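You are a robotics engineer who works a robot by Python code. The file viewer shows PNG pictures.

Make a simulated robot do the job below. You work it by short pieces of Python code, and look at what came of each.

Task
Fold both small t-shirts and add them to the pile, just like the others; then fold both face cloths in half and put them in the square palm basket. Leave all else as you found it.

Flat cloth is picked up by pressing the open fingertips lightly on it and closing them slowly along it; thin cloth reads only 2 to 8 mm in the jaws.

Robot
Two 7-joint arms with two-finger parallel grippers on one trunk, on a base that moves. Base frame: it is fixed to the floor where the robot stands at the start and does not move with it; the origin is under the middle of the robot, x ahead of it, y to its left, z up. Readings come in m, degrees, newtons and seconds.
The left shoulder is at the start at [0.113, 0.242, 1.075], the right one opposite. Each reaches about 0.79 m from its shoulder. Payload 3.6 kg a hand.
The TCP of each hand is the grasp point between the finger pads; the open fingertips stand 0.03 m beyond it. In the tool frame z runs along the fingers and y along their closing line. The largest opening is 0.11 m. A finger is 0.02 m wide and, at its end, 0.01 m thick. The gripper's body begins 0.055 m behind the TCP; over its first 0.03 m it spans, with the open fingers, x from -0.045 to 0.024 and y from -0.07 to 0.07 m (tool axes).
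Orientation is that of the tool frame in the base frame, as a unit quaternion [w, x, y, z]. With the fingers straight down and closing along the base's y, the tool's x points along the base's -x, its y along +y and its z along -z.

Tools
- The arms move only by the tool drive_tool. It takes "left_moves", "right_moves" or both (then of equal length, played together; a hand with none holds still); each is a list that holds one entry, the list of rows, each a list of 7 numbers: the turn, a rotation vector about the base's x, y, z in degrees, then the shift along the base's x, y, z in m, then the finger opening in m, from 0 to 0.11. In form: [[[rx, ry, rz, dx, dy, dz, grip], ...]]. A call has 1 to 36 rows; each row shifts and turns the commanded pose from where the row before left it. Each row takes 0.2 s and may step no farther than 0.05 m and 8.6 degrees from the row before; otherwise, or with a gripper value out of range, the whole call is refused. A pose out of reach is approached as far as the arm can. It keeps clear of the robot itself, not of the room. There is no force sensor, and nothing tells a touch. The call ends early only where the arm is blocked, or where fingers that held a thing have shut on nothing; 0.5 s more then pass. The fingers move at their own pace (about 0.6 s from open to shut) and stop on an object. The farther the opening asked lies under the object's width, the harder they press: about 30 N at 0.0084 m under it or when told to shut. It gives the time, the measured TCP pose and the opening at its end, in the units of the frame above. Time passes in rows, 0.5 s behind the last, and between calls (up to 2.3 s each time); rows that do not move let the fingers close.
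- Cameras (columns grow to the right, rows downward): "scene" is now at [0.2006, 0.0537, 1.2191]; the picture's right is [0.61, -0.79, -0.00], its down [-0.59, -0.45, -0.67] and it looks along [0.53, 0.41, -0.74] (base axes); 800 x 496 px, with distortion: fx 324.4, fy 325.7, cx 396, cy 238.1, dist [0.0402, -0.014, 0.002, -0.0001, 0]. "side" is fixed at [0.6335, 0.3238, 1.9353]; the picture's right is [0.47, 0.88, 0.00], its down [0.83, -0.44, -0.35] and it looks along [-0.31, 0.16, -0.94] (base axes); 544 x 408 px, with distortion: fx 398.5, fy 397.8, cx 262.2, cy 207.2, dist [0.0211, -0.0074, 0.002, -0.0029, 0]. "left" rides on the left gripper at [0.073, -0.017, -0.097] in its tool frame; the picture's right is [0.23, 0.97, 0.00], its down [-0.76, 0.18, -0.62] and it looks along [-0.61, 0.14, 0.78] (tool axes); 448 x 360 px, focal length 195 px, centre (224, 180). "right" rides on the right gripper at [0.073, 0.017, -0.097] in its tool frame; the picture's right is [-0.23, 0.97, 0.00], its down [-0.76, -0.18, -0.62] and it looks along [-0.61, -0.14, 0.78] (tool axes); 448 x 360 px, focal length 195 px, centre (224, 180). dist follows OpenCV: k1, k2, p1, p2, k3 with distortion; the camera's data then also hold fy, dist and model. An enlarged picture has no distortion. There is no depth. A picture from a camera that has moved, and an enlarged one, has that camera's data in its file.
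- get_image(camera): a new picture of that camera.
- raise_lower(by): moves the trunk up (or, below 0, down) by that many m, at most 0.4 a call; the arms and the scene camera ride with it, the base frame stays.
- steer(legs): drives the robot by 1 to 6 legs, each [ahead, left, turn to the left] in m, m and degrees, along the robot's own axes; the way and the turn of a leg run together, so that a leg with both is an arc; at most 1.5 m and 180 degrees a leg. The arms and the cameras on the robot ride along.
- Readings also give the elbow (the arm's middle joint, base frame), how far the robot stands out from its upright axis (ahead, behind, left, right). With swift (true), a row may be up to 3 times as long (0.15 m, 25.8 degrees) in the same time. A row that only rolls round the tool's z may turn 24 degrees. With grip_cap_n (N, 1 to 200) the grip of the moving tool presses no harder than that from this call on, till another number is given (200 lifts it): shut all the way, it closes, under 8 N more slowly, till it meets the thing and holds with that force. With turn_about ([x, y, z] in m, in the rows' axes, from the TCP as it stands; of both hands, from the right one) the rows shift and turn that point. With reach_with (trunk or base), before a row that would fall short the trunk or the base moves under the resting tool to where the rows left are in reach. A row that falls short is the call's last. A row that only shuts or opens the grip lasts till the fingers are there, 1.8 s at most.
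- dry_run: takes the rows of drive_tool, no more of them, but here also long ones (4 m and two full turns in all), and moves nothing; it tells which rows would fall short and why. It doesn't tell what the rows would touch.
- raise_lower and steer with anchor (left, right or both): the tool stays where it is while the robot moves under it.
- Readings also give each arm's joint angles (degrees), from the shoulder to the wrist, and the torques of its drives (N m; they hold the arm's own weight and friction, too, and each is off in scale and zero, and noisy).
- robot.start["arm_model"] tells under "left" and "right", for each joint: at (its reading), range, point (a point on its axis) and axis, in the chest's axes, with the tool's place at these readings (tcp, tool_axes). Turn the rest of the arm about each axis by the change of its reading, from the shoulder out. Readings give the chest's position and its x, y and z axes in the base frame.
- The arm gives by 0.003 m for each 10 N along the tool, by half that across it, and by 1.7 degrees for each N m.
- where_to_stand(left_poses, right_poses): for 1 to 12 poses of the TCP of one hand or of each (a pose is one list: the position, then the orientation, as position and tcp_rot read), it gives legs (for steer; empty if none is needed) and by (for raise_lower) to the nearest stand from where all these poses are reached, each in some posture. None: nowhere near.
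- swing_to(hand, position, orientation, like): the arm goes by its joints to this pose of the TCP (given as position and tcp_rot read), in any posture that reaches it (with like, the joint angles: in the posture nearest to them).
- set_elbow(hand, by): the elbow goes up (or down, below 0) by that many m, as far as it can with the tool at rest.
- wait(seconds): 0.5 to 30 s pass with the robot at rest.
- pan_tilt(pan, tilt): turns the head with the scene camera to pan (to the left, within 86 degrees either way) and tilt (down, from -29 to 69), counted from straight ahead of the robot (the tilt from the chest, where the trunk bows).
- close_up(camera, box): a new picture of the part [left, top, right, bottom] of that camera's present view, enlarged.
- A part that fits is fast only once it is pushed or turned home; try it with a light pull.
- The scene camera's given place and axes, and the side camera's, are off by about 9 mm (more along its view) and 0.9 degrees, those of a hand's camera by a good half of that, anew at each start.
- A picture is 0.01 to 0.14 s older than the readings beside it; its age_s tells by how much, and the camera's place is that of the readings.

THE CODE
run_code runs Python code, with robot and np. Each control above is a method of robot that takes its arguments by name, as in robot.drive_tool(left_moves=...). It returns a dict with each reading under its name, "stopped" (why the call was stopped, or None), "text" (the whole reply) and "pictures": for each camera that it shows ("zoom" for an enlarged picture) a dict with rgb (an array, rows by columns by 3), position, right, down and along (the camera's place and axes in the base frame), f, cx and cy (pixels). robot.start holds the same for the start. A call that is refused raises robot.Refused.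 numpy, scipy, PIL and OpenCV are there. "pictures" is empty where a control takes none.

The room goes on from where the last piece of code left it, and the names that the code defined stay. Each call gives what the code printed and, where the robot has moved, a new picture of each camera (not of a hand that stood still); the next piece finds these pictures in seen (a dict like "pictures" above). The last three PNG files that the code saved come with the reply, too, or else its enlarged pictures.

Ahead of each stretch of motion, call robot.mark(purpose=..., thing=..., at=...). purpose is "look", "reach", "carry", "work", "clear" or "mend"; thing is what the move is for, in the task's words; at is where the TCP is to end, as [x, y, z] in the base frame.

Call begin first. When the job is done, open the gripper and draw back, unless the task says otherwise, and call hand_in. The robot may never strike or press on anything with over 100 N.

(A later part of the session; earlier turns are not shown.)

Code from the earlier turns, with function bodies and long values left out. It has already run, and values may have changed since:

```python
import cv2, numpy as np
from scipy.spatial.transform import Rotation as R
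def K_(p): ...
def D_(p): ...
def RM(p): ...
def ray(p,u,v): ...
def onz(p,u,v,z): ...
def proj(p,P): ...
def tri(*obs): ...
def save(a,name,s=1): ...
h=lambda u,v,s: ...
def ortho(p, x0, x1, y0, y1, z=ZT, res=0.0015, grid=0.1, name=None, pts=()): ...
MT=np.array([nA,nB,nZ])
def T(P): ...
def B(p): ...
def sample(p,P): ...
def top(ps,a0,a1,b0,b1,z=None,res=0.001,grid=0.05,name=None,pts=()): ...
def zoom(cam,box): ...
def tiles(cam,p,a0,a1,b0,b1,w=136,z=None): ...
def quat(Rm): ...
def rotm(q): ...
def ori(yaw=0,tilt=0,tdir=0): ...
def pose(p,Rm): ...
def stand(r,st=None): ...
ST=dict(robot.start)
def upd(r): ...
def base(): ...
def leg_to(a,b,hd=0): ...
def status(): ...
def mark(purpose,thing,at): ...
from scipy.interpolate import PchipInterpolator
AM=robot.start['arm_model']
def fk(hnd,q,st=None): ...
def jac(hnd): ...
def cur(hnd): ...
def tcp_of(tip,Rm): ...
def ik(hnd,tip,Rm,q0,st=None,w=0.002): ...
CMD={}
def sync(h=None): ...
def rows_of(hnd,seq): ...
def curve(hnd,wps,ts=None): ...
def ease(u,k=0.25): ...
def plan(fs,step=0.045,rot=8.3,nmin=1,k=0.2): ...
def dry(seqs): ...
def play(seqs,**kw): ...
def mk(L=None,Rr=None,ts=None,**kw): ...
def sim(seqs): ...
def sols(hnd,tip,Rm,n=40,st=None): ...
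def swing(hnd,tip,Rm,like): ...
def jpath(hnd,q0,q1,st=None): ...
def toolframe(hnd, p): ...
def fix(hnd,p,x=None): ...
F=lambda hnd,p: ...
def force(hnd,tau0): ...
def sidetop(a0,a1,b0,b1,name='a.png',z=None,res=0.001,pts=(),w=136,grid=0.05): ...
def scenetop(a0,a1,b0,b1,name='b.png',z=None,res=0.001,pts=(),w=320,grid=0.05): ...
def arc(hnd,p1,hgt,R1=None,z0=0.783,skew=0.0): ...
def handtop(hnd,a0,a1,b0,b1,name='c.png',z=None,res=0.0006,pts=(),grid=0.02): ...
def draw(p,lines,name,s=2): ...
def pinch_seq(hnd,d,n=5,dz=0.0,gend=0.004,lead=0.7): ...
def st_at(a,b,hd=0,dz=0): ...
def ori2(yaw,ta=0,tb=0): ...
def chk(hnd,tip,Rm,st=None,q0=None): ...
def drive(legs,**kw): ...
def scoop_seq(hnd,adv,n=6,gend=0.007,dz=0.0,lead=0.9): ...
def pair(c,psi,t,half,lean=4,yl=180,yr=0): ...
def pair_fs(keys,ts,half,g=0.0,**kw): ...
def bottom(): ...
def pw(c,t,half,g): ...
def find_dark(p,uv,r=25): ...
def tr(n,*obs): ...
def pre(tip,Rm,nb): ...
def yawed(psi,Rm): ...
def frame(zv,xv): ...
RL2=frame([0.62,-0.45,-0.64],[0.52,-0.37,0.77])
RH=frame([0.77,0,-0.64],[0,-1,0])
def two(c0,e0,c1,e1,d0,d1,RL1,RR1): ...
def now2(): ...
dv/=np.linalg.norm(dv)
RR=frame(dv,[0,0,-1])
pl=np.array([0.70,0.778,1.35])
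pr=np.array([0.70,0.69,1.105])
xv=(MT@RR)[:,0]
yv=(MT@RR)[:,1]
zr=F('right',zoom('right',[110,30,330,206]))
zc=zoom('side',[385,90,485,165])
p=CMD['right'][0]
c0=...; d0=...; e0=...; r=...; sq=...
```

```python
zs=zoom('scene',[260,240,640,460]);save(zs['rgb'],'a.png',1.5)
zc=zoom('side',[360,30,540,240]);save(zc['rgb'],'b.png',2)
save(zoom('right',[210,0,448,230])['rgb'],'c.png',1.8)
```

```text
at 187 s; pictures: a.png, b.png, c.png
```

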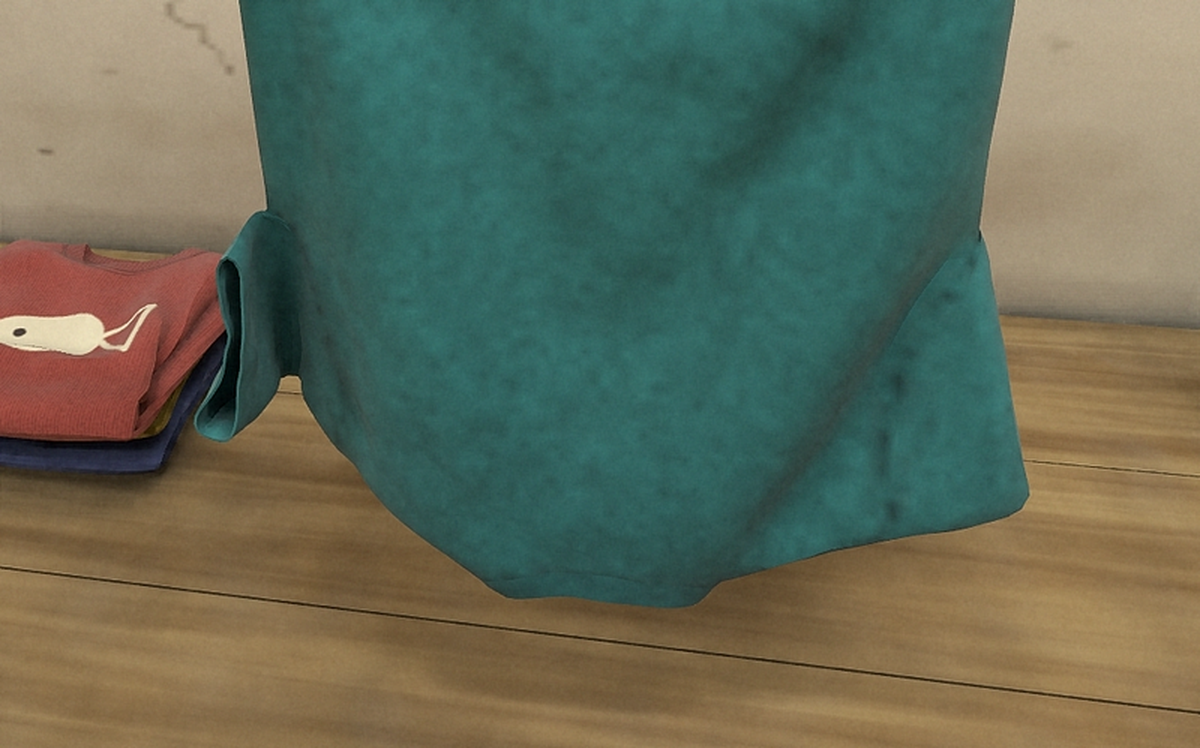

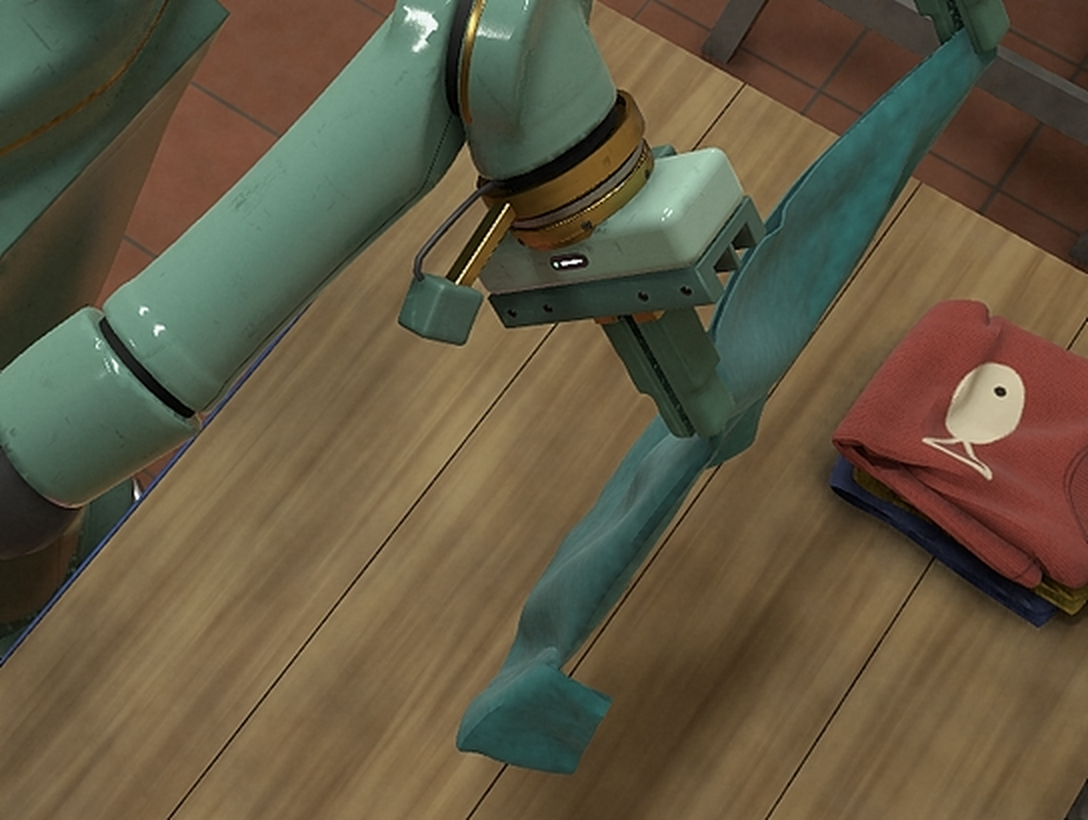

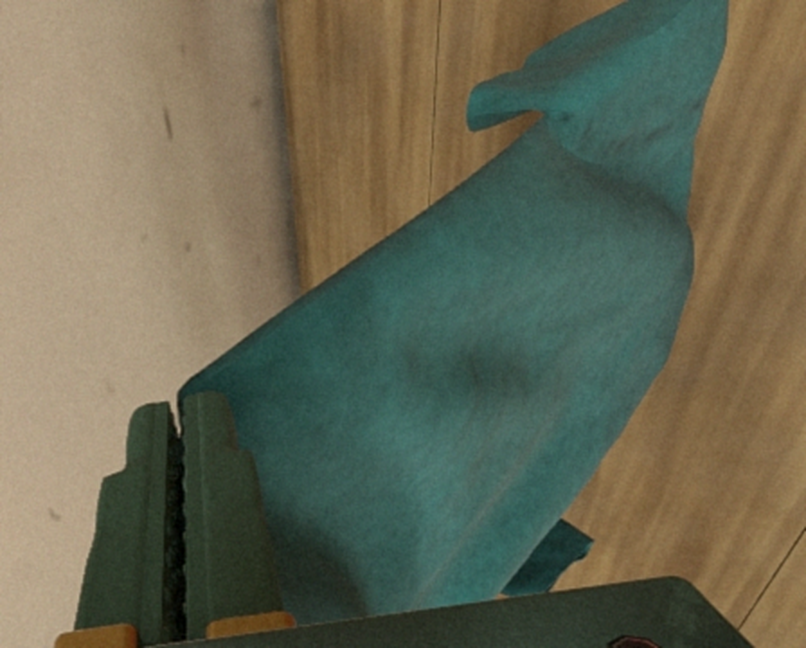

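```python
def sheet(v):
    c=np.array(v[:3]);Rz=R.from_euler('z',v[3],degrees=True).as_matrix();e=Rz@np.array([0,1.,0])
    return (c+e*v[4]/2,Rz@ori2(90,v[5],v[6])),(c-e*v[4]/2,Rz@ori2(90,v[7],v[8]))
def sheet_fs(keys,ts):
    t=np.r_[0,ts]/ts[-1]; f=PchipInterpolator(t,np.array(keys,float))
    return {hh:(lambda s,i=i:(*sheet(f(s))[i],0.0)) for i,hh in enumerate(('left','right'))}
K0=[0.74,0.70,1.29,0,0.295,50,0,50,0]
K1=[0.665,0.85,1.24,-52,0.306,28,18,-12,18]
K2=[0.705,0.745,1.12,-78,0.308,10,30,-20,12]
K3=[0.73,0.615,0.995,-90,0.308,5,35,-22,5]
sq=plan(sheet_fs([K0,K1,K2,K3],[9,14,19]),step=0.04,rot=8,k=0.12)
r=dry(sq);sim(sq)
s=st_at(0.17,0.43)
for K in(K3,[0.73,0.50,0.885,-90,0.308,-10,33,-25,3],[0.73,0.39,0.792,-90,0.308,-20,30,-30,0]):
    pl,pr=sheet(K);chk('left',pl[0].round(3).tolist(),pl[1],s,[110,0,-90,70,-140,110,-140]);chk('right',pr[0].round(3).tolist(),pr[1],s,[115,10,-100,110,100,-80,130])
```

```text
29 rows: left hand would fall short: row 28 (row 28: joint 2 at its end (1 is at the shoulder); short by 0.007 m and 0.0 degrees; the last pose is in reach with the trunk moved by -0.05 m; with reach_with the robot looks for a place from which the rows are in reach)
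right hand would fall short: row 7, 8, 9, 10, 11, 12 (row 7: joint 5 at its end (1 is at the shoulder); short by 0.02 m and 6.0 degrees; another posture of the arm reaches the last pose; with reach_with the robot looks for a place from which the rows are in reach)
left 3 [ 156.   37.  -96.   80. -114.  100.  -87.] 0.0 elbow [0.41 1.1  1.28]
left 7 [ 154.   40.  -98.   70. -106.  103. -117.] 0.0 elbow [0.41 1.11 1.27]
left 11 [ 151.   35. -101.   59. -103.  106. -141.] 0.0 elbow [0.43 1.09 1.27]
left 15 [ 146.   25. -102.   53. -103.  104. -155.] 0.0 elbow [0.47 1.04 1.26]
left 19 [ 136.   10. -103.   49. -106.   93. -156.] 0.0 elbow [0.51 0.96 1.23]
left 23 [ 127.   -4. -104.   40. -109.   84. -154.] 0.0 elbow [0.53 0.88 1.19]
left 27 [ 116.  -21.  -91.   17. -123.   80. -161.] 0.41 elbow [0.51 0.8  1.13]
left 28 [ 116.  -21.  -90.   18. -125.   79. -161.] 0.52 elbow [0.51 0.8  1.13]
right 3 [ 151.   14.  -81.   66.  145. -133.   23.] 0.0 elbow [0.45 0.41 1.3 ]
right 6 [ 149.    7.  -74.   61.  162. -143.   52.] 1.33 elbow [0.46 0.44 1.3 ]
right 7 [ 147.    7.  -70.   63.  162. -141.   60.] 2.0 elbow [0.47 0.44 1.29]
right 8 [ 145.    6.  -67.   66.  162. -140.   68.] 2.26 elbow [0.47 0.44 1.28]
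right 9 [ 143.    6.  -64.   68.  162. -138.   75.] 2.17 elbow [0.48 0.45 1.28]
right 10 [ 141.    5.  -61.   70.  162. -137.   82.] 1.83 elbow [0.48 0.45 1.27]
right 11 [ 139.    5.  -60.   71.  162. -136.   89.] 1.31 elbow [0.49 0.45 1.26]
right 12 [ 138.    4.  -59.   73.  162. -135.   94.] 0.71 elbow [0.49 0.45 1.26]
right 15 [ 135.    6.  -59.   83.  157. -127.  107.] 0.0 elbow [0.5  0.44 1.24]
right 19 [ 124.   17.  -62.  101.  147. -117.  119.] 0.0 elbow [0.52 0.38 1.19]
right 23 [ 114.   28.  -63.  114.  140. -113.  123.] 0.0 elbow [0.52 0.33 1.13]
right 27 [ 103.   38.  -63.  120.  136. -111.  119.] 0.0 elbow [0.5  0.28 1.08]
right 28 [ 103.   39.  -63.  120.  136. -111.  119.] 0.0 elbow [0.5  0.28 1.08]
left [0.884, 0.615, 0.995] [ 110.   35.  -80.   83. -137.   91. -158.] err 0.0 elbow [0.55 0.83 1.11]
right [0.576, 0.615, 0.995] [123.  -5. -84.  92. 125. -86. 125.] err 0.0 elbow [0.57 0.24 1.17]
left [0.884, 0.5, 0.885] [ 107.   10.  -95.   70. -149.   95. -145.] err 0.0 elbow [0.59 0.7  1.08]
right [0.576, 0.5, 0.885] [110.  18. -93. 118. 106. -73. 122.] err 0.0 elbow [0.58 0.12 1.1 ]
left [0.884, 0.39, 0.792] [  93.  -21.  -91.   28. -162.   91. -151.] err 1.5 elbow [0.56 0.53 1.02]
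right [0.576, 0.39, 0.792] [  97.   42. -100.  126.   94.  -60.  101.] err 0.0 elbow [ 0.53 -0.    1.03]
at 188 s; pictures: scene, side
```

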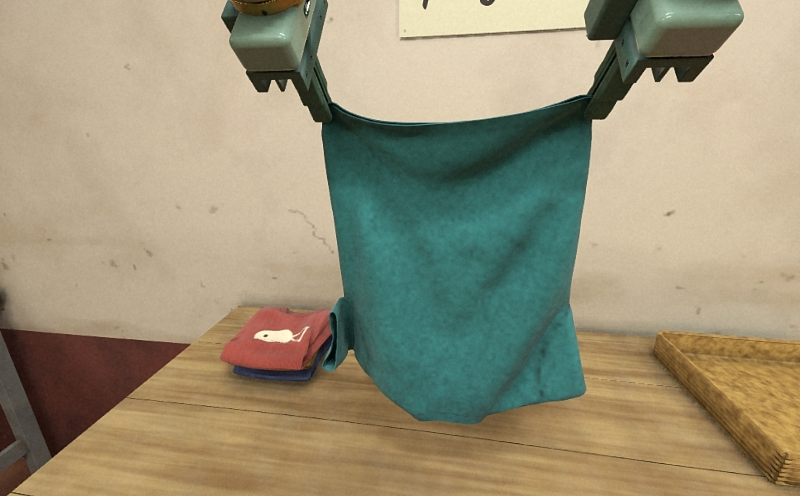

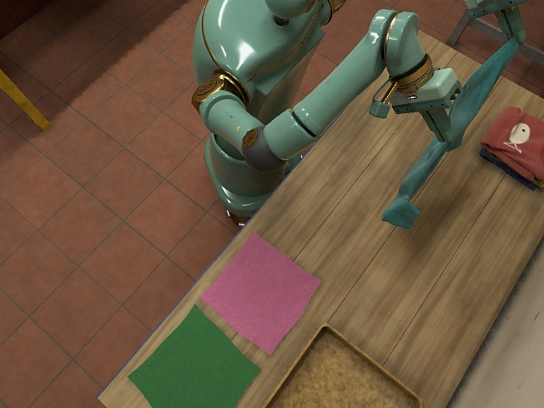

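```python
K3=[0.72,0.635,1.01,-90,0.308,5,35,-22,8]
good=[]
for k1 in([0.68,0.85,1.24,-50,0.306,28,18,-22,30],[0.69,0.85,1.24,-48,0.306,28,18,-12,36],[0.68,0.84,1.235,-50,0.306,28,18,-28,36],[0.68,0.84,1.235,-45,0.306,28,18,-5,40]):
    k05=[0.72,0.77,1.265,-22,0.303,40,8,22,30]
    K2=[0.705,0.745,1.12,-78,0.308,10,30,-24,20]
    sq=plan(sheet_fs([K0,k05,k1,K2,K3],[5,10,15,20]),step=0.04,rot=8,k=0.12)
    r=dry(sq)
    if 'every row' in r['text']: good.append((k1,sq))
print(len(good))
s=st_at(0.18,0.39)
for K in(K3,[0.72,0.50,0.885,-90,0.308,-10,33,-25,3],[0.72,0.39,0.792,-90,0.308,-20,30,-30,0]):
    pl,pr=sheet(K);chk('left',pl[0].round(3).tolist(),pl[1],s,[110,0,-90,70,-140,110,-140]);chk('right',pr[0].round(3).tolist(),pr[1],s,[115,10,-100,110,100,-80,130])
```

```text
33 rows: every row is in reach
31 rows: every row is in reach
37 rows: every row is in reach
30 rows: every row is in reach
4
left [0.874, 0.635, 1.01] [ 111.   45.  -79.   88. -134.   92. -163.] err 0.0 elbow [0.53 0.83 1.11]
right [0.566, 0.635, 1.01] [126. -17. -83.  81. 123. -87. 127.] err 0.0 elbow [0.56 0.27 1.18]
left [0.874, 0.5, 0.885] [ 107.   19.  -95.   82. -151.   97. -143.] err 0.0 elbow [0.6  0.71 1.09]
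right [0.566, 0.5, 0.885] [111.  10. -93. 115. 104. -73. 128.] err 0.0 elbow [0.6  0.12 1.11]
left [0.874, 0.39, 0.792] [  98.  -12. -103.   44. -152.   95. -144.] err 0.0 elbow [0.59 0.54 1.03]
right [0.566, 0.39, 0.792] [  97.   34. -101.  127.   89.  -61.  112.] err 0.0 elbow [ 0.56 -0.01  1.03]
at 188 s; pictures: scene, side
```

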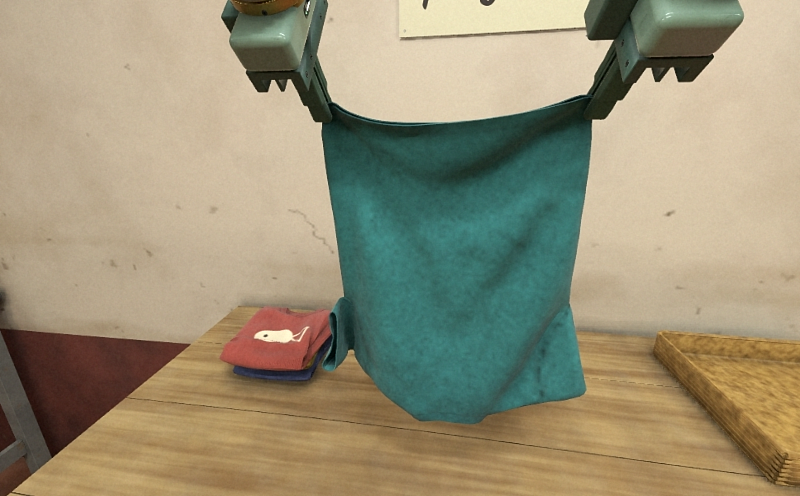

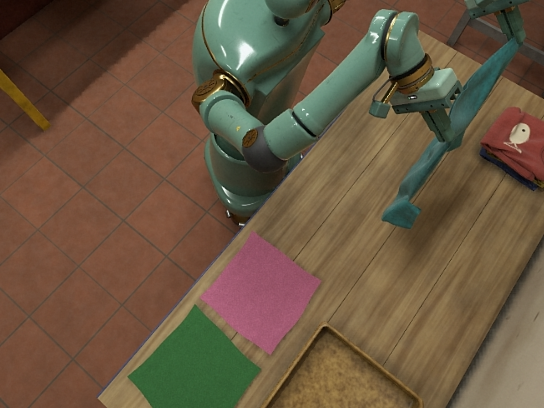

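```python
K1=[0.675,0.85,1.24,-54,0.306,28,18,-24,30];K2=[0.683,0.755,1.135,-80,0.308,10,30,-27,16];K3=[0.725,0.635,1.01,-90,0.308,5,36,-22,8]
sq=plan(sheet_fs([K0,[0.72,0.77,1.265,-24,0.303,40,8,20,30],K1,K2,K3],[5.5,11,15.5,20]),step=0.04,rot=8,k=0.12)
r=dry(sq)
if 'every row' not in r['text']: sq=good[0][1]
mark('work','teal t-shirt, lay it flat face down',[0.57,0.39,0.82])
play(sq);status()
sidetop(0.4,1.1,0.4,1.0,z=0.783,res=0.0008);
```

```text
30 rows: every row is in reach
left cmd [0.879 0.635 1.01 ] is [0.8788 0.6355 1.0095] gap 0.0029 tau [19.76, 3.06, 3.88, -2.48]
right cmd [0.571 0.635 1.01 ] is [0.5716 0.6351 1.0094] gap 0.0025 tau [16.34, -1.82, 5.86, -1.57]
t 194.0 base [0.1278 0.6934 0.2   ] chest [0.22   0.6928 1.0804]
left tcp [0.8612 0.6379 1.0337] tip [0.8788 0.6355 1.0095] z [ 0.59 -0.08 -0.81] y [ 0.02  1.   -0.08] gap 0.0029
   q [121.5, -13.9, -104.2, 31.1, -110.7, 77.6, -153.6] tau [19.76, 3.06, 3.88, -2.48, -0.44, -0.48, 0.01] elbow [0.524 0.832 1.153]
right tcp [0.5676 0.6238 1.0369] tip [0.5716 0.6351 1.0094] z [ 0.13  0.38 -0.92] y [-0.03  0.93  0.38] gap 0.0025
   q [133.7, 39.9, -95.1, 120.9, 134.2, -79.5, 103.2] tau [16.34, -1.82, 5.86, -1.57, 0.01, 0.19, 0.07] elbow [0.467 0.273 1.197]
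at 194 s; pictures: scene, right, left, side, a.png
```

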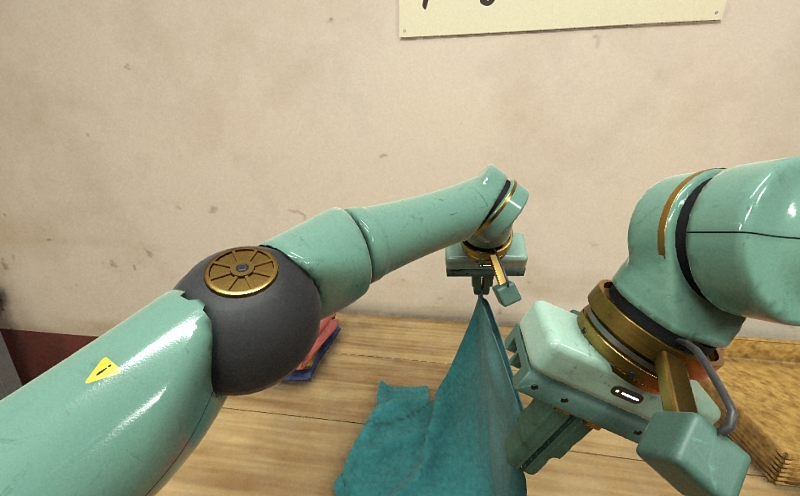

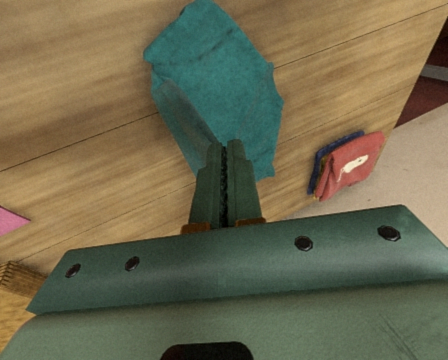

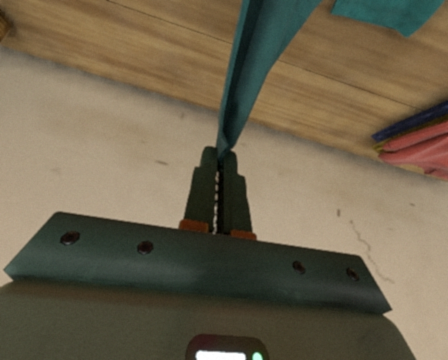

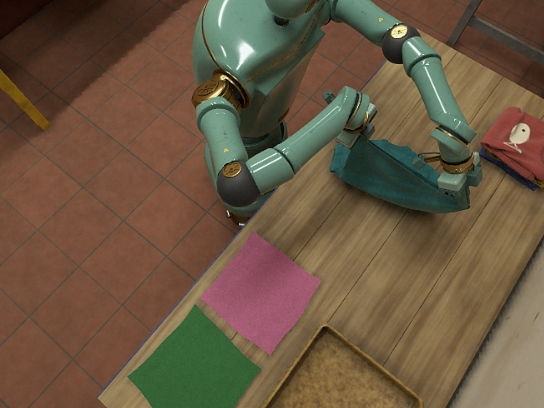

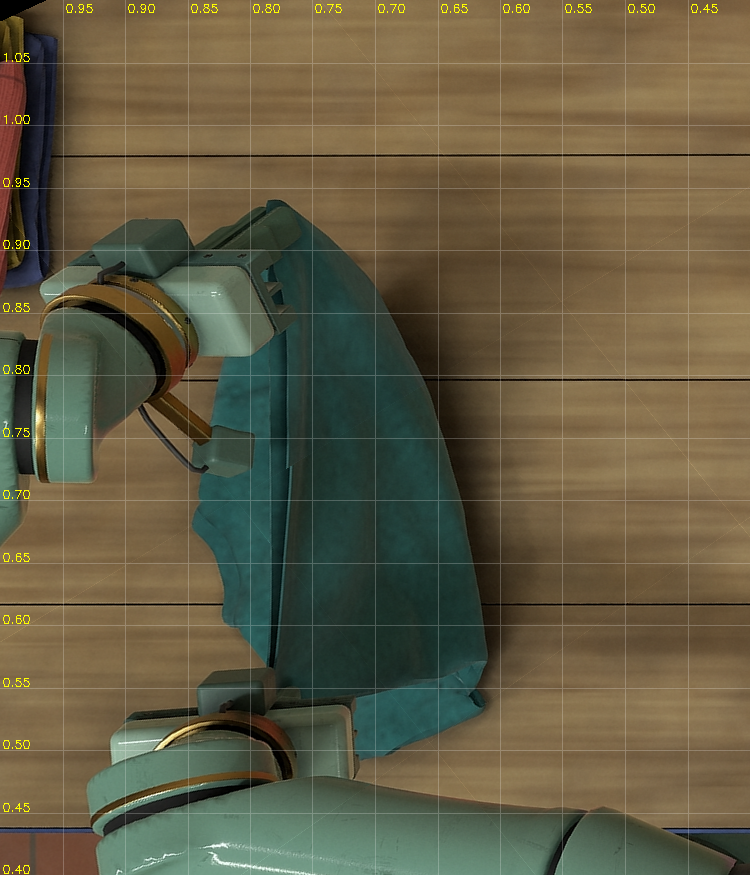

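```python
handtop('right',0.42,1.0,0.55,0.95,z=0.783,name='a.png',res=0.0007,grid=0.05);save(zoom('scene',[300,350,520,496])['rgb'],'b.png',1.2);save(zoom('right',[120,0,320,160])['rgb'],'c.png',2)
```

```text
at 194 s; pictures: a.png, b.png, c.png
```

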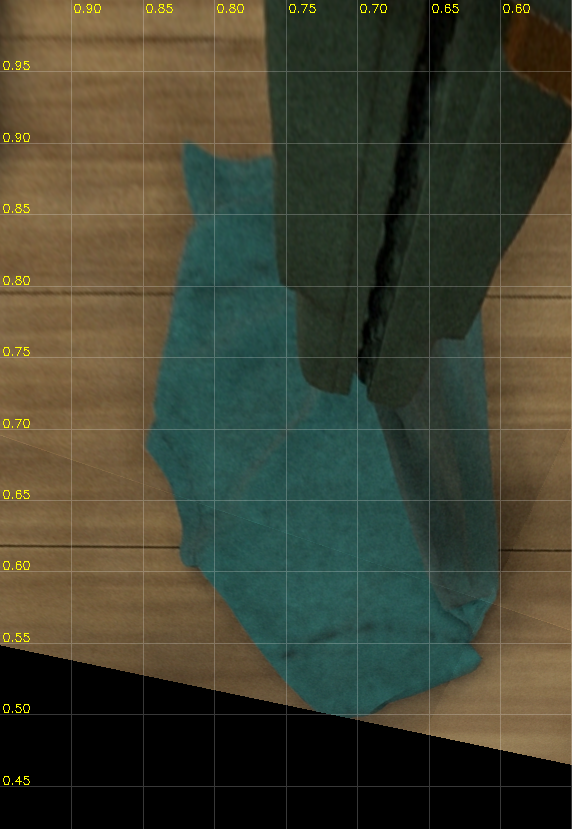

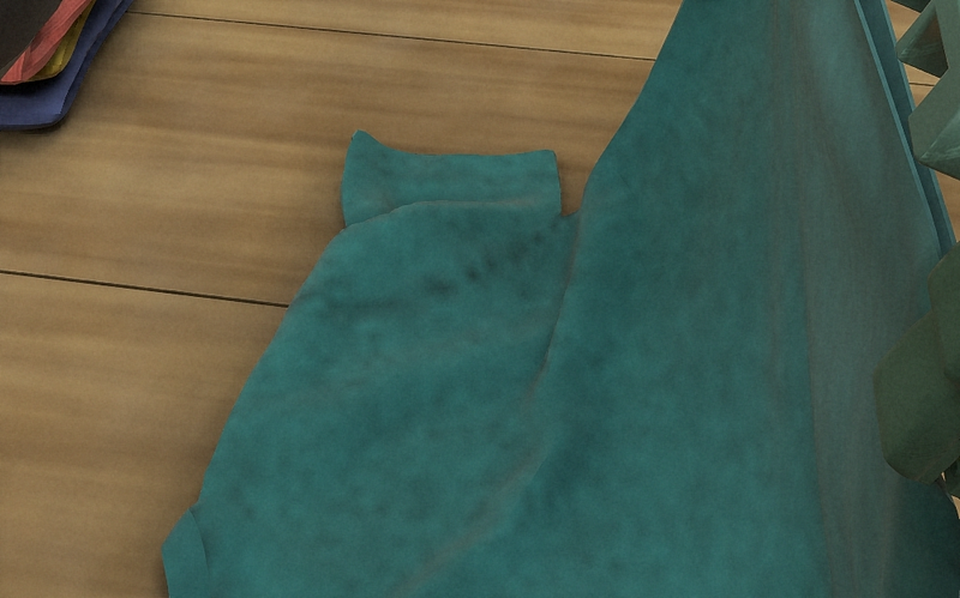

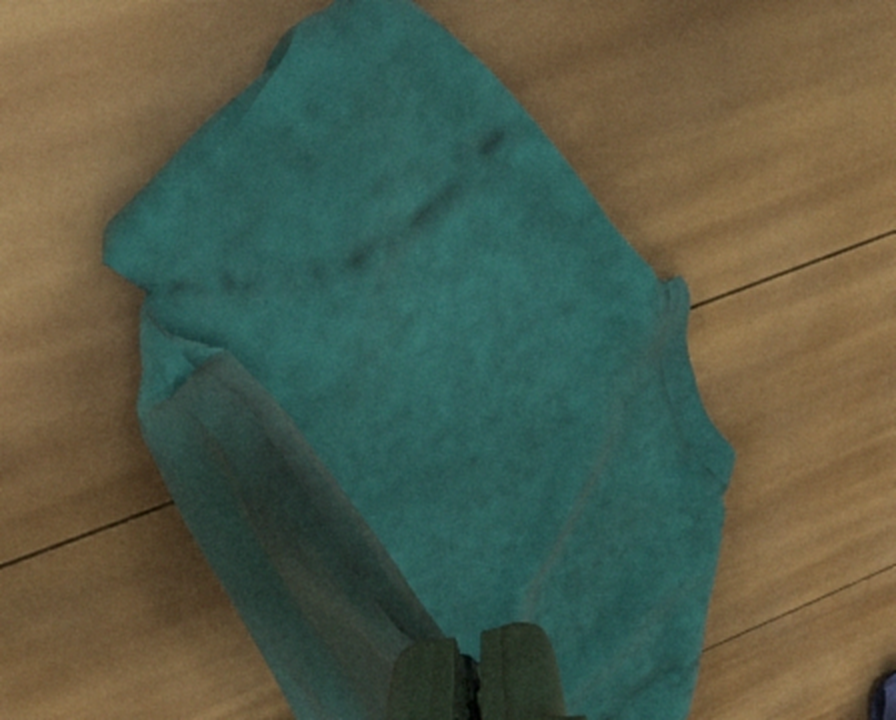

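```python
print(status())
import inspect
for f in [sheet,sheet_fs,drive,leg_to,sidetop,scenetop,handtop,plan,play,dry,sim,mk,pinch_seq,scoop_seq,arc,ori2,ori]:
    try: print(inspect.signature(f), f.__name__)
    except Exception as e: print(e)
r=robot.get_image(camera='side'); save(r['pictures']['side']['rgb'],'side.png',2)
r=robot.get_image(camera='scene'); save(r['pictures']['scene']['rgb'],'scene.png',1.5)
```

```text
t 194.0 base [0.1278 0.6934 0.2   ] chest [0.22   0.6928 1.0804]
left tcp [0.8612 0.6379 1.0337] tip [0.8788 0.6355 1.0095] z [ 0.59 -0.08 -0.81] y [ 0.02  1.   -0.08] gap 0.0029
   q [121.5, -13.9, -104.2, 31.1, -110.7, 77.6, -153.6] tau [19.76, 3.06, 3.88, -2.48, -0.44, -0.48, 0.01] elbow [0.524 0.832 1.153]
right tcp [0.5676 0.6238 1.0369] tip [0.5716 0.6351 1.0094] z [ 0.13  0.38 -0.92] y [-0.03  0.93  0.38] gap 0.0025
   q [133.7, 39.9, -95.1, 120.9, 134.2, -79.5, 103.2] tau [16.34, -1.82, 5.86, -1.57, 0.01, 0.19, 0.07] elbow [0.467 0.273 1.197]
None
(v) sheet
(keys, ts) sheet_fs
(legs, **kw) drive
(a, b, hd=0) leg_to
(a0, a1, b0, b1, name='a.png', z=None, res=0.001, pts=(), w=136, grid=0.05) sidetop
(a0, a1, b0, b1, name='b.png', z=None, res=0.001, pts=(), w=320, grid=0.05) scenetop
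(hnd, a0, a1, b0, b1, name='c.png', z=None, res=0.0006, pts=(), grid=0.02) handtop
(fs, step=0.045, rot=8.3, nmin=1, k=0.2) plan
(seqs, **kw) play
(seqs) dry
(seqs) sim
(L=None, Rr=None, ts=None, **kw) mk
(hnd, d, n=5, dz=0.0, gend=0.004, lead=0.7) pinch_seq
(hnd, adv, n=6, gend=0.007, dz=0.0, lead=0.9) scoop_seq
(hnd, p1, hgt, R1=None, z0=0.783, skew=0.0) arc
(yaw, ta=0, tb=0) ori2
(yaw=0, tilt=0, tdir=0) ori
at 194 s; pictures: side.png, scene.png
```

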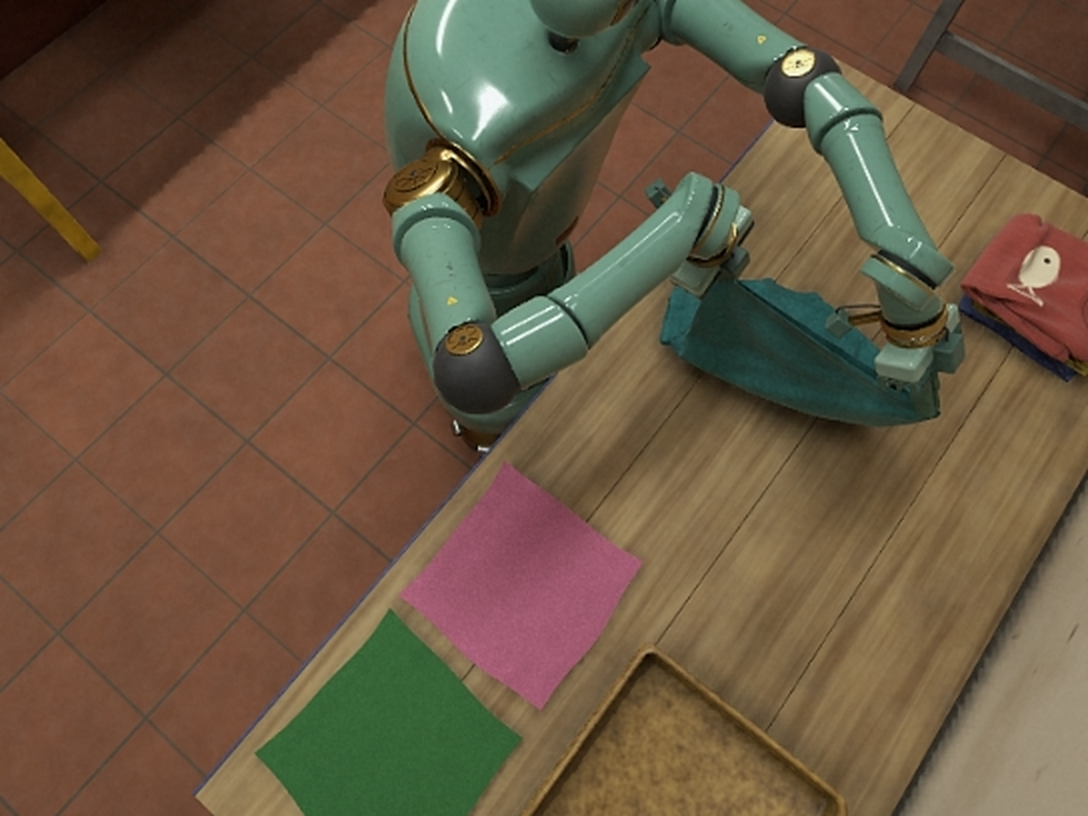

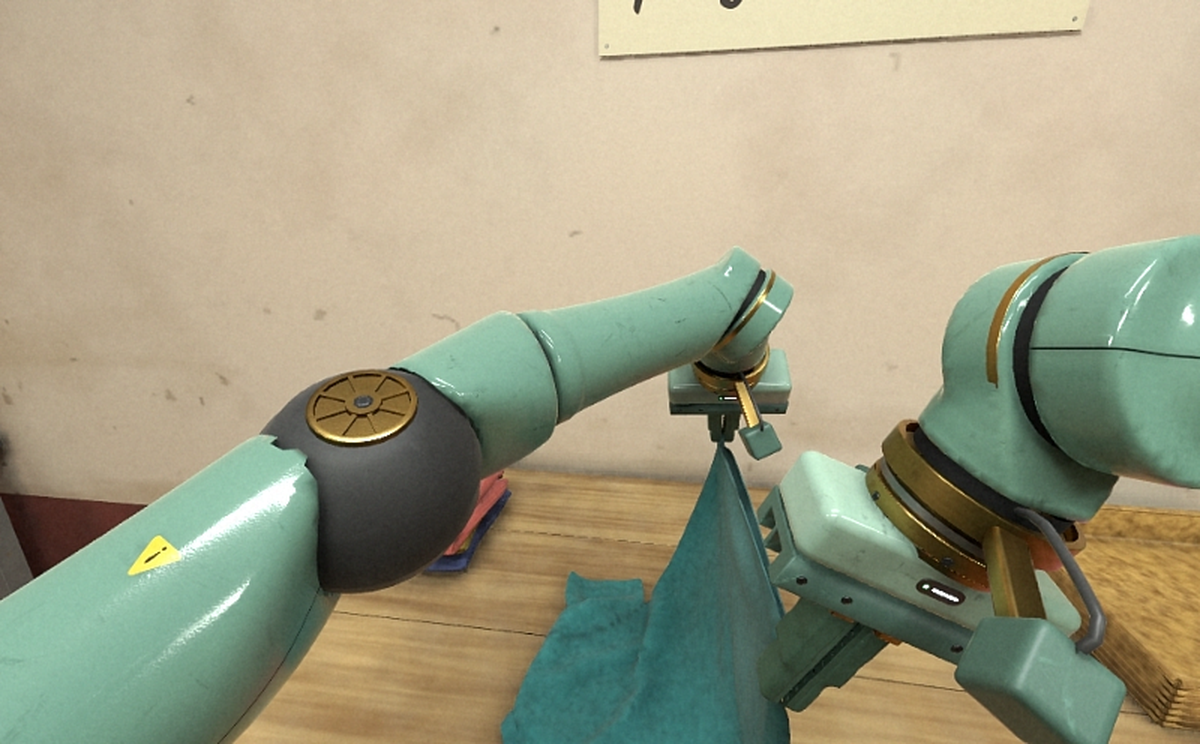

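```python
names=[k for k,v in list(globals().items()) if callable(v) and getattr(v,'__module__',None) in (None,'__main__','builtins') and hasattr(v,'__code__')]
print(names)
r=robot.get_image(camera='right'); save(r['pictures']['right']['rgb'],'r.png',2)
r=robot.get_image(camera='left'); save(r['pictures']['left']['rgb'],'l.png',2)
sidetop(0.42,1.0,0.3,0.95,'a.png')
```

```text
['K_', 'D_', 'RM', 'ray', 'onz', 'proj', 'tri', 'save', 'h', 'ortho', 'T', 'B', 'sample', 'top', 'zoom', 'tiles', 'quat', 'rotm', 'ori', 'pose', 'stand', 'upd', 'base', 'leg_to', 'status', 'mark', 'fk', 'jac', 'cur', 'tcp_of', 'ik', 'sync', 'rows_of', 'curve', 'ease', 'plan', 'dry', 'play', 'mk', 'sim', 'sols', 'swing', 'jpath', 'toolframe', 'fix', 'f', 'F', 'force', 'pinch_seq', 'sidetop', 'scenetop', 'arc', 'handtop', 'draw', 'st_at', 'ori2', 'chk', 'drive', 'scoop_seq', 'pair', 'pair_fs', 'bottom', 'pw', 'find_dark', 'tr', 'pre', 'yawed', 'frame', 'two', 'now2', 'sheet', 'sheet_fs']
at 194 s; pictures: r.png, l.png, a.png
```

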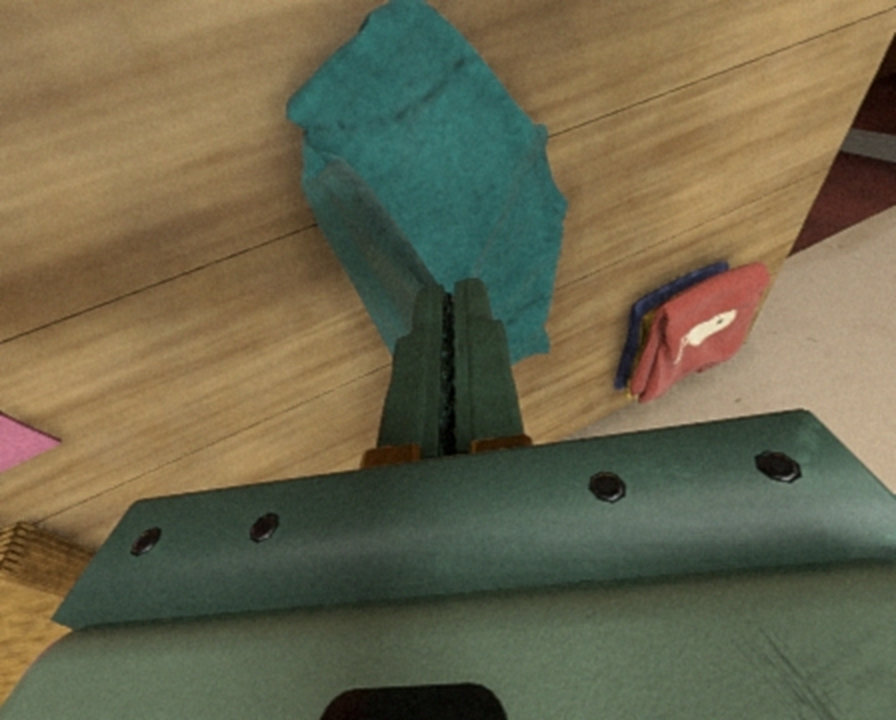

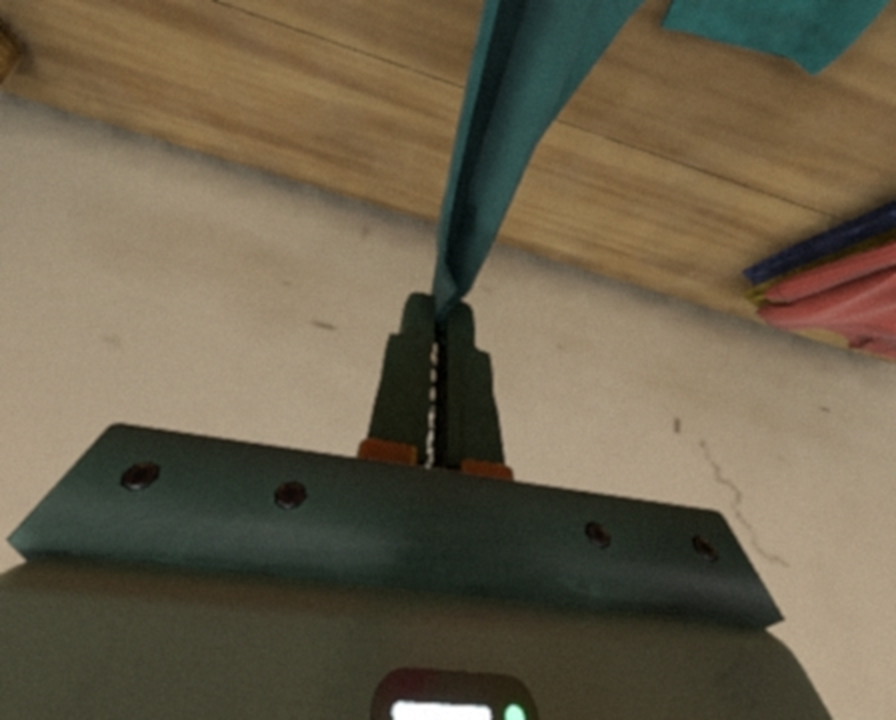

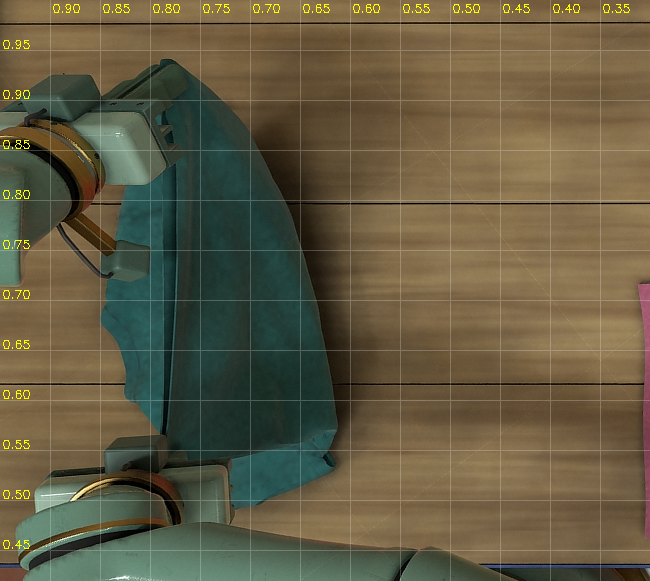

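```python
keys=[K3,[0.732,0.52,0.965,-86,0.308,-2,35,-24,5],[0.738,0.425,0.88,-83,0.308,-12,32,-27,2],[0.742,0.375,0.792,-81,0.308,-20,30,-30,0]]
for bb in [(0.18,0.45,0),(0.18,0.47,0),(0.19,0.45,0)]:
    st=st_at(*bb); print(bb)
    for i,hh in enumerate(('left','right')):
        q=None
        for k in keys:
            p,Rm=sheet(k)[i]; q=chk(hh,p.round(3),Rm,st,q)
print(AM['left']['range'],AM['right']['range'])
```

```text
(0.18, 0.45, 0)
left [0.879 0.635 1.01 ] [ 130.   36. -106.   88. -117.   74. -146.] err 0.0 elbow [0.54 0.85 1.18]
left [0.886 0.531 0.965] [ 126.   15. -110.   77. -123.   81. -132.] err 0.0 elbow [0.58 0.74 1.18]
left [0.891 0.444 0.88 ] [ 115.  -13. -116.   45. -124.   88. -137.] err 0.0 elbow [0.59 0.6  1.11]
left [0.894 0.399 0.792] [  94.  -21.  -92.   29. -162.   94. -144.] err 3.51 elbow [0.57 0.55 1.02]
right [0.571 0.635 1.01 ] [138.  -5. -94.  95. 130. -71. 120.] err 0.0 elbow [0.55 0.27 1.24]
right [0.578 0.509 0.965] [130.  19. -97. 118. 123. -67. 112.] err 0.0 elbow [0.57 0.13 1.2 ]
right [0.585 0.406 0.88 ] [ 117.   41. -103.  128.  115.  -63.   95.] err 0.0 elbow [0.54 0.02 1.12]
right [0.59  0.351 0.792] [ 103.   51. -107.  124.  109.  -57.   74.] err 0.0 elbow [ 0.51 -0.02  1.06]
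(0.18, 0.47, 0)
left [0.879 0.635 1.01 ] [ 130.   34. -106.   87. -117.   75. -143.] err 0.0 elbow [0.55 0.86 1.18]
left [0.886 0.531 0.965] [ 126.   11. -110.   75. -123.   81. -132.] err 0.0 elbow [0.59 0.74 1.18]
left [0.891 0.444 0.88 ] [ 113.  -18. -116.   37. -123.   89. -140.] err 0.0 elbow [0.58 0.59 1.1 ]
left [0.894 0.399 0.792] [  94.  -21.  -92.   31. -162.   94. -142.] err 4.57 elbow [0.57 0.57 1.02]
right [0.571 0.635 1.01 ] [138.  -2. -94.  99. 130. -71. 121.] err 0.0 elbow [0.55 0.27 1.24]
right [0.578 0.509 0.965] [130.  23. -97. 121. 124. -67. 111.] err 0.0 elbow [0.56 0.13 1.2 ]
right [0.585 0.406 0.88 ] [ 116.   45. -102.  129.  116.  -64.   92.] err 0.0 elbow [0.53 0.03 1.12]
right [0.59  0.351 0.792] [ 103.   55. -106.  125.  111.  -59.   70.] err 0.0 elbow [ 0.49 -0.01  1.06]
(0.19, 0.45, 0)
left [0.879 0.635 1.01 ] [ 130.   37. -107.   91. -118.   75. -144.] err 0.0 elbow [0.55 0.86 1.18]
left [0.886 0.531 0.965] [ 127.   16. -110.   80. -124.   82. -131.] err 0.0 elbow [0.59 0.75 1.18]
left [0.891 0.444 0.88 ] [ 116.  -11. -116.   50. -125.   89. -134.] err 0.0 elbow [0.6  0.61 1.12]
left [0.894 0.399 0.792] [  94.  -21.  -93.   31. -162.   96. -144.] err 3.01 elbow [0.58 0.55 1.02]
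right [0.571 0.635 1.01 ] [139.  -6. -94.  97. 130. -70. 122.] err 0.0 elbow [0.56 0.27 1.25]
right [0.578 0.509 0.965] [131.  19. -97. 120. 123. -66. 114.] err 0.0 elbow [0.58 0.13 1.21]
right [0.585 0.406 0.88 ] [ 117.   41. -103.  130.  114.  -62.   96.] err 0.0 elbow [0.55 0.02 1.12]
right [0.59  0.351 0.792] [ 103.   52. -108.  127.  107.  -57.   75.] err 0.0 elbow [ 0.51 -0.02  1.06]
[[-66.0, 170.0], [-23.0, 147.0], [-147.0, 147.0], [2.0, 144.0], [-164.0, 164.0], [-164.0, 164.0], [-172.0, 172.0]] [[-66.0, 170.0], [-23.0, 147.0], [-147.0, 147.0], [2.0, 144.0], [-164.0, 164.0], [-164.0, 164.0], [-172.0, 172.0]]
at 194 s; pictures: none, as the robot has not moved
```

```python
keys=[K3,[0.73,0.52,0.965,-86,0.308,-2,36,-24,5],[0.733,0.425,0.88,-83,0.308,-14,36,-27,2],[0.735,0.375,0.792,-81,0.308,-24,36,-30,0]]
for bb in [(0.20,0.42,0),(0.21,0.43,0),(0.21,0.41,0),(0.20,0.40,3)]:
    st=st_at(*bb); print(bb)
    for i,hh in enumerate(('left','right')):
        q=None
        for k in keys:
            p,Rm=sheet(k)[i]; q=chk(hh,p.round(3),Rm,st,q)
```

```text
(0.2, 0.42, 0)
left [0.879 0.635 1.01 ] [ 131.   43. -107.   94. -118.   75. -146.] err 0.0 elbow [0.54 0.85 1.18]
left [0.884 0.531 0.965] [ 128.   22. -110.   88. -127.   82. -129.] err 0.0 elbow [0.59 0.75 1.18]
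left [0.886 0.444 0.88 ] [ 119.   -4. -118.   66. -131.   90. -125.] err 0.0 elbow [0.62 0.61 1.14]
left [0.887 0.399 0.792] [  95.  -21. -103.   34. -162.  102. -140.] err 0.87 elbow [0.59 0.52 1.02]
right [0.571 0.635 1.01 ] [140. -11. -93.  91. 131. -70. 122.] err 0.0 elbow [0.56 0.27 1.25]
right [0.576 0.509 0.965] [132.  13. -97. 118. 122. -64. 118.] err 0.0 elbow [0.59 0.13 1.21]
right [0.58  0.406 0.88 ] [ 119.   35. -104.  131.  110.  -60.  104.] err 0.0 elbow [0.58 0.02 1.13]
right [0.583 0.351 0.792] [ 105.   46. -110.  129.  101.  -54.   85.] err 0.0 elbow [ 0.55 -0.03  1.07]
(0.21, 0.43, 0)
left [0.879 0.635 1.01 ] [ 132.   43. -107.   97. -119.   76. -144.] err 0.0 elbow [0.55 0.86 1.18]
left [0.884 0.531 0.965] [ 128.   21. -110.   90. -128.   83. -127.] err 0.0 elbow [0.6  0.76 1.19]
left [0.886 0.444 0.88 ] [ 119.   -5. -118.   68. -131.   91. -123.] err 0.0 elbow [0.62 0.62 1.14]
left [0.887 0.399 0.792] [  95.  -21. -104.   36. -162.  103. -139.] err 0.99 elbow [0.6  0.53 1.02]
right [0.571 0.635 1.01 ] [141. -10. -93.  95. 131. -69. 124.] err 0.0 elbow [0.57 0.27 1.25]
right [0.576 0.509 0.965] [133.  15. -97. 121. 121. -64. 119.] err 0.0 elbow [0.59 0.14 1.22]
right [0.58  0.406 0.88 ] [ 119.   37. -105.  134.  109.  -59.  105.] err 0.0 elbow [0.58 0.02 1.13]
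right [0.583 0.351 0.792] [ 105.   49. -111.  132.  100.  -53.   85.] err 0.0 elbow [ 0.55 -0.03  1.07]
(0.21, 0.41, 0)
left [0.879 0.635 1.01 ] [ 132.   45. -107.   97. -118.   75. -146.] err 0.0 elbow [0.54 0.85 1.18]
left [0.884 0.531 0.965] [ 128.   24. -110.   92. -128.   82. -128.] err 0.0 elbow [0.6  0.75 1.18]
left [0.886 0.444 0.88 ] [ 120.   -1. -118.   72. -133.   91. -122.] err 0.0 elbow [0.63 0.62 1.14]
left [0.887 0.399 0.792] [  98.  -21. -112.   36. -152.  101. -137.] err 0.01 elbow [0.6  0.51 1.03]
right [0.571 0.635 1.01 ] [141. -13. -93.  90. 131. -70. 123.] err 0.0 elbow [0.56 0.27 1.25]
right [0.576 0.509 0.965] [133.  11. -97. 118. 121. -63. 120.] err 0.0 elbow [0.6  0.14 1.22]
right [0.58  0.406 0.88 ] [ 120.   32. -105.  132.  108.  -58.  107.] err 0.0 elbow [0.59 0.02 1.14]
right [0.583 0.351 0.792] [ 106.   44. -111.  131.   98.  -52.   89.] err 0.0 elbow [ 0.56 -0.03  1.07]
(0.2, 0.4, 3)
left [0.879 0.635 1.01 ] [ 130.   40. -106.   90. -116.   73. -150.] err 0.0 elbow [0.53 0.84 1.18]
left [0.884 0.531 0.965] [ 127.   20. -110.   86. -126.   80. -131.] err 0.0 elbow [0.58 0.74 1.18]
left [0.886 0.444 0.88 ] [ 119.   -6. -118.   65. -131.   88. -126.] err 0.0 elbow [0.6  0.6  1.13]
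left [0.887 0.399 0.792] [  95.  -21. -103.   36. -162.  100. -140.] err 1.15 elbow [0.58 0.52 1.02]
right [0.571 0.635 1.01 ] [140. -12. -94.  90. 131. -71. 124.] err 0.0 elbow [0.57 0.27 1.25]
right [0.576 0.509 0.965] [133.  13. -98. 117. 121. -64. 121.] err 0.0 elbow [0.6  0.14 1.22]
right [0.58  0.406 0.88 ] [ 120.   34. -105.  132.  107.  -58.  108.] err 0.0 elbow [0.6  0.02 1.14]
right [0.583 0.351 0.792] [ 106.   46. -112.  131.   97.  -52.   90.] err 0.0 elbow [ 0.57 -0.03  1.07]
at 194 s; pictures: none, as the robot has not moved
```

```python
mark('carry','teal t-shirt',[0.72,0.375,0.82])
r=drive([leg_to(0.205,0.42,0)],anchor='both'); print(r['stopped']); status()
keys=[K3,[0.724,0.52,0.97,-87,0.308,-2,35,-24,5],[0.722,0.43,0.895,-84,0.308,-12,34,-27,2]]
sq=plan(sheet_fs(keys,[1,2]),step=0.035); sim(sq); r=dry(sq)
```

```text
base [0.2035 0.4148 0.1   ]
None
t 200.7 base [0.2035 0.4148 0.1   ] chest [0.2975 0.4142 1.0802]
left tcp [0.8611 0.6363 1.0345] tip [0.8787 0.6339 1.0104] z [ 0.59 -0.08 -0.8 ] y [ 0.02  1.   -0.08] gap 0.0029
   q [133.4, 42.9, -109.6, 95.4, -116.1, 73.1, -144.6] tau [15.74, -1.43, 7.91, -2.19, -0.36, -0.44, -0.04] elbow [0.537 0.848 1.184]
right tcp [0.5669 0.6213 1.0371] tip [0.571  0.6325 1.0096] z [ 0.13  0.37 -0.92] y [-0.03  0.93  0.37] gap 0.0025
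   q [139.4, -11.4, -92.6, 91.8, 130.3, -71.0, 123.5] tau [14.49, 7.43, 5.35, -2.24, -0.07, 0.16, 0.06] elbow [0.565 0.263 1.244]
left 3 [ 132.   28. -112.   92. -122.   78. -132.] 0.0 elbow [0.58 0.78 1.19]
left 7 [ 126.    5. -116.   79. -126.   86. -123.] 0.0 elbow [0.61 0.66 1.17]
left 9 [ 123.   -1. -118.   73. -127.   88. -123.] 0.0 elbow [0.62 0.63 1.16]
right 3 [135.   6. -95. 113. 124. -66. 123.] 0.0 elbow [0.59 0.17 1.23]
right 7 [ 125.   27. -100.  131.  113.  -61.  115.] 0.0 elbow [0.59 0.06 1.17]
right 9 [ 121.   32. -102.  133.  109.  -60.  111.] 0.0 elbow [0.59 0.03 1.15]
10 rows: every row is in reach
at 201 s; pictures: scene, side
```

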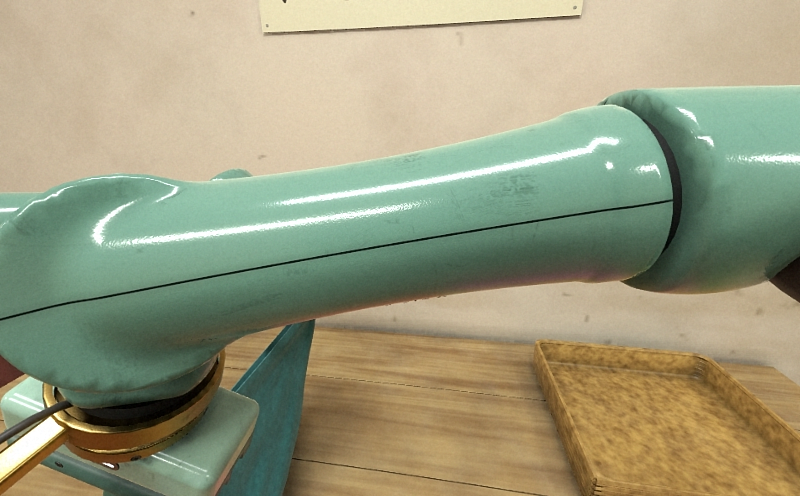

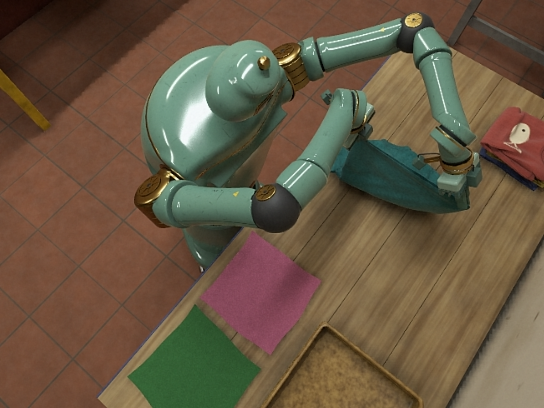

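```python
mark('carry','teal t-shirt',[0.72,0.43,0.92])
r=play(sq); K4=keys[-1]
sidetop(0.40,1.0,0.28,0.95,'a.png')
r=robot.get_image(camera='right'); save(r['pictures']['right']['rgb'],'r.png',2)
```

```text
left cmd [0.8752 0.4461 0.895 ] is [0.8751 0.4459 0.8947] gap 0.0029 tau [17.54, 2.69, 5.96, -2.61]
right cmd [0.5688 0.4139 0.895 ] is [0.5686 0.4135 0.8951] gap 0.0025 tau [15.95, -0.67, 5.33, -0.68]
at 204 s; pictures: scene, right, left, side, a.png, r.png
```

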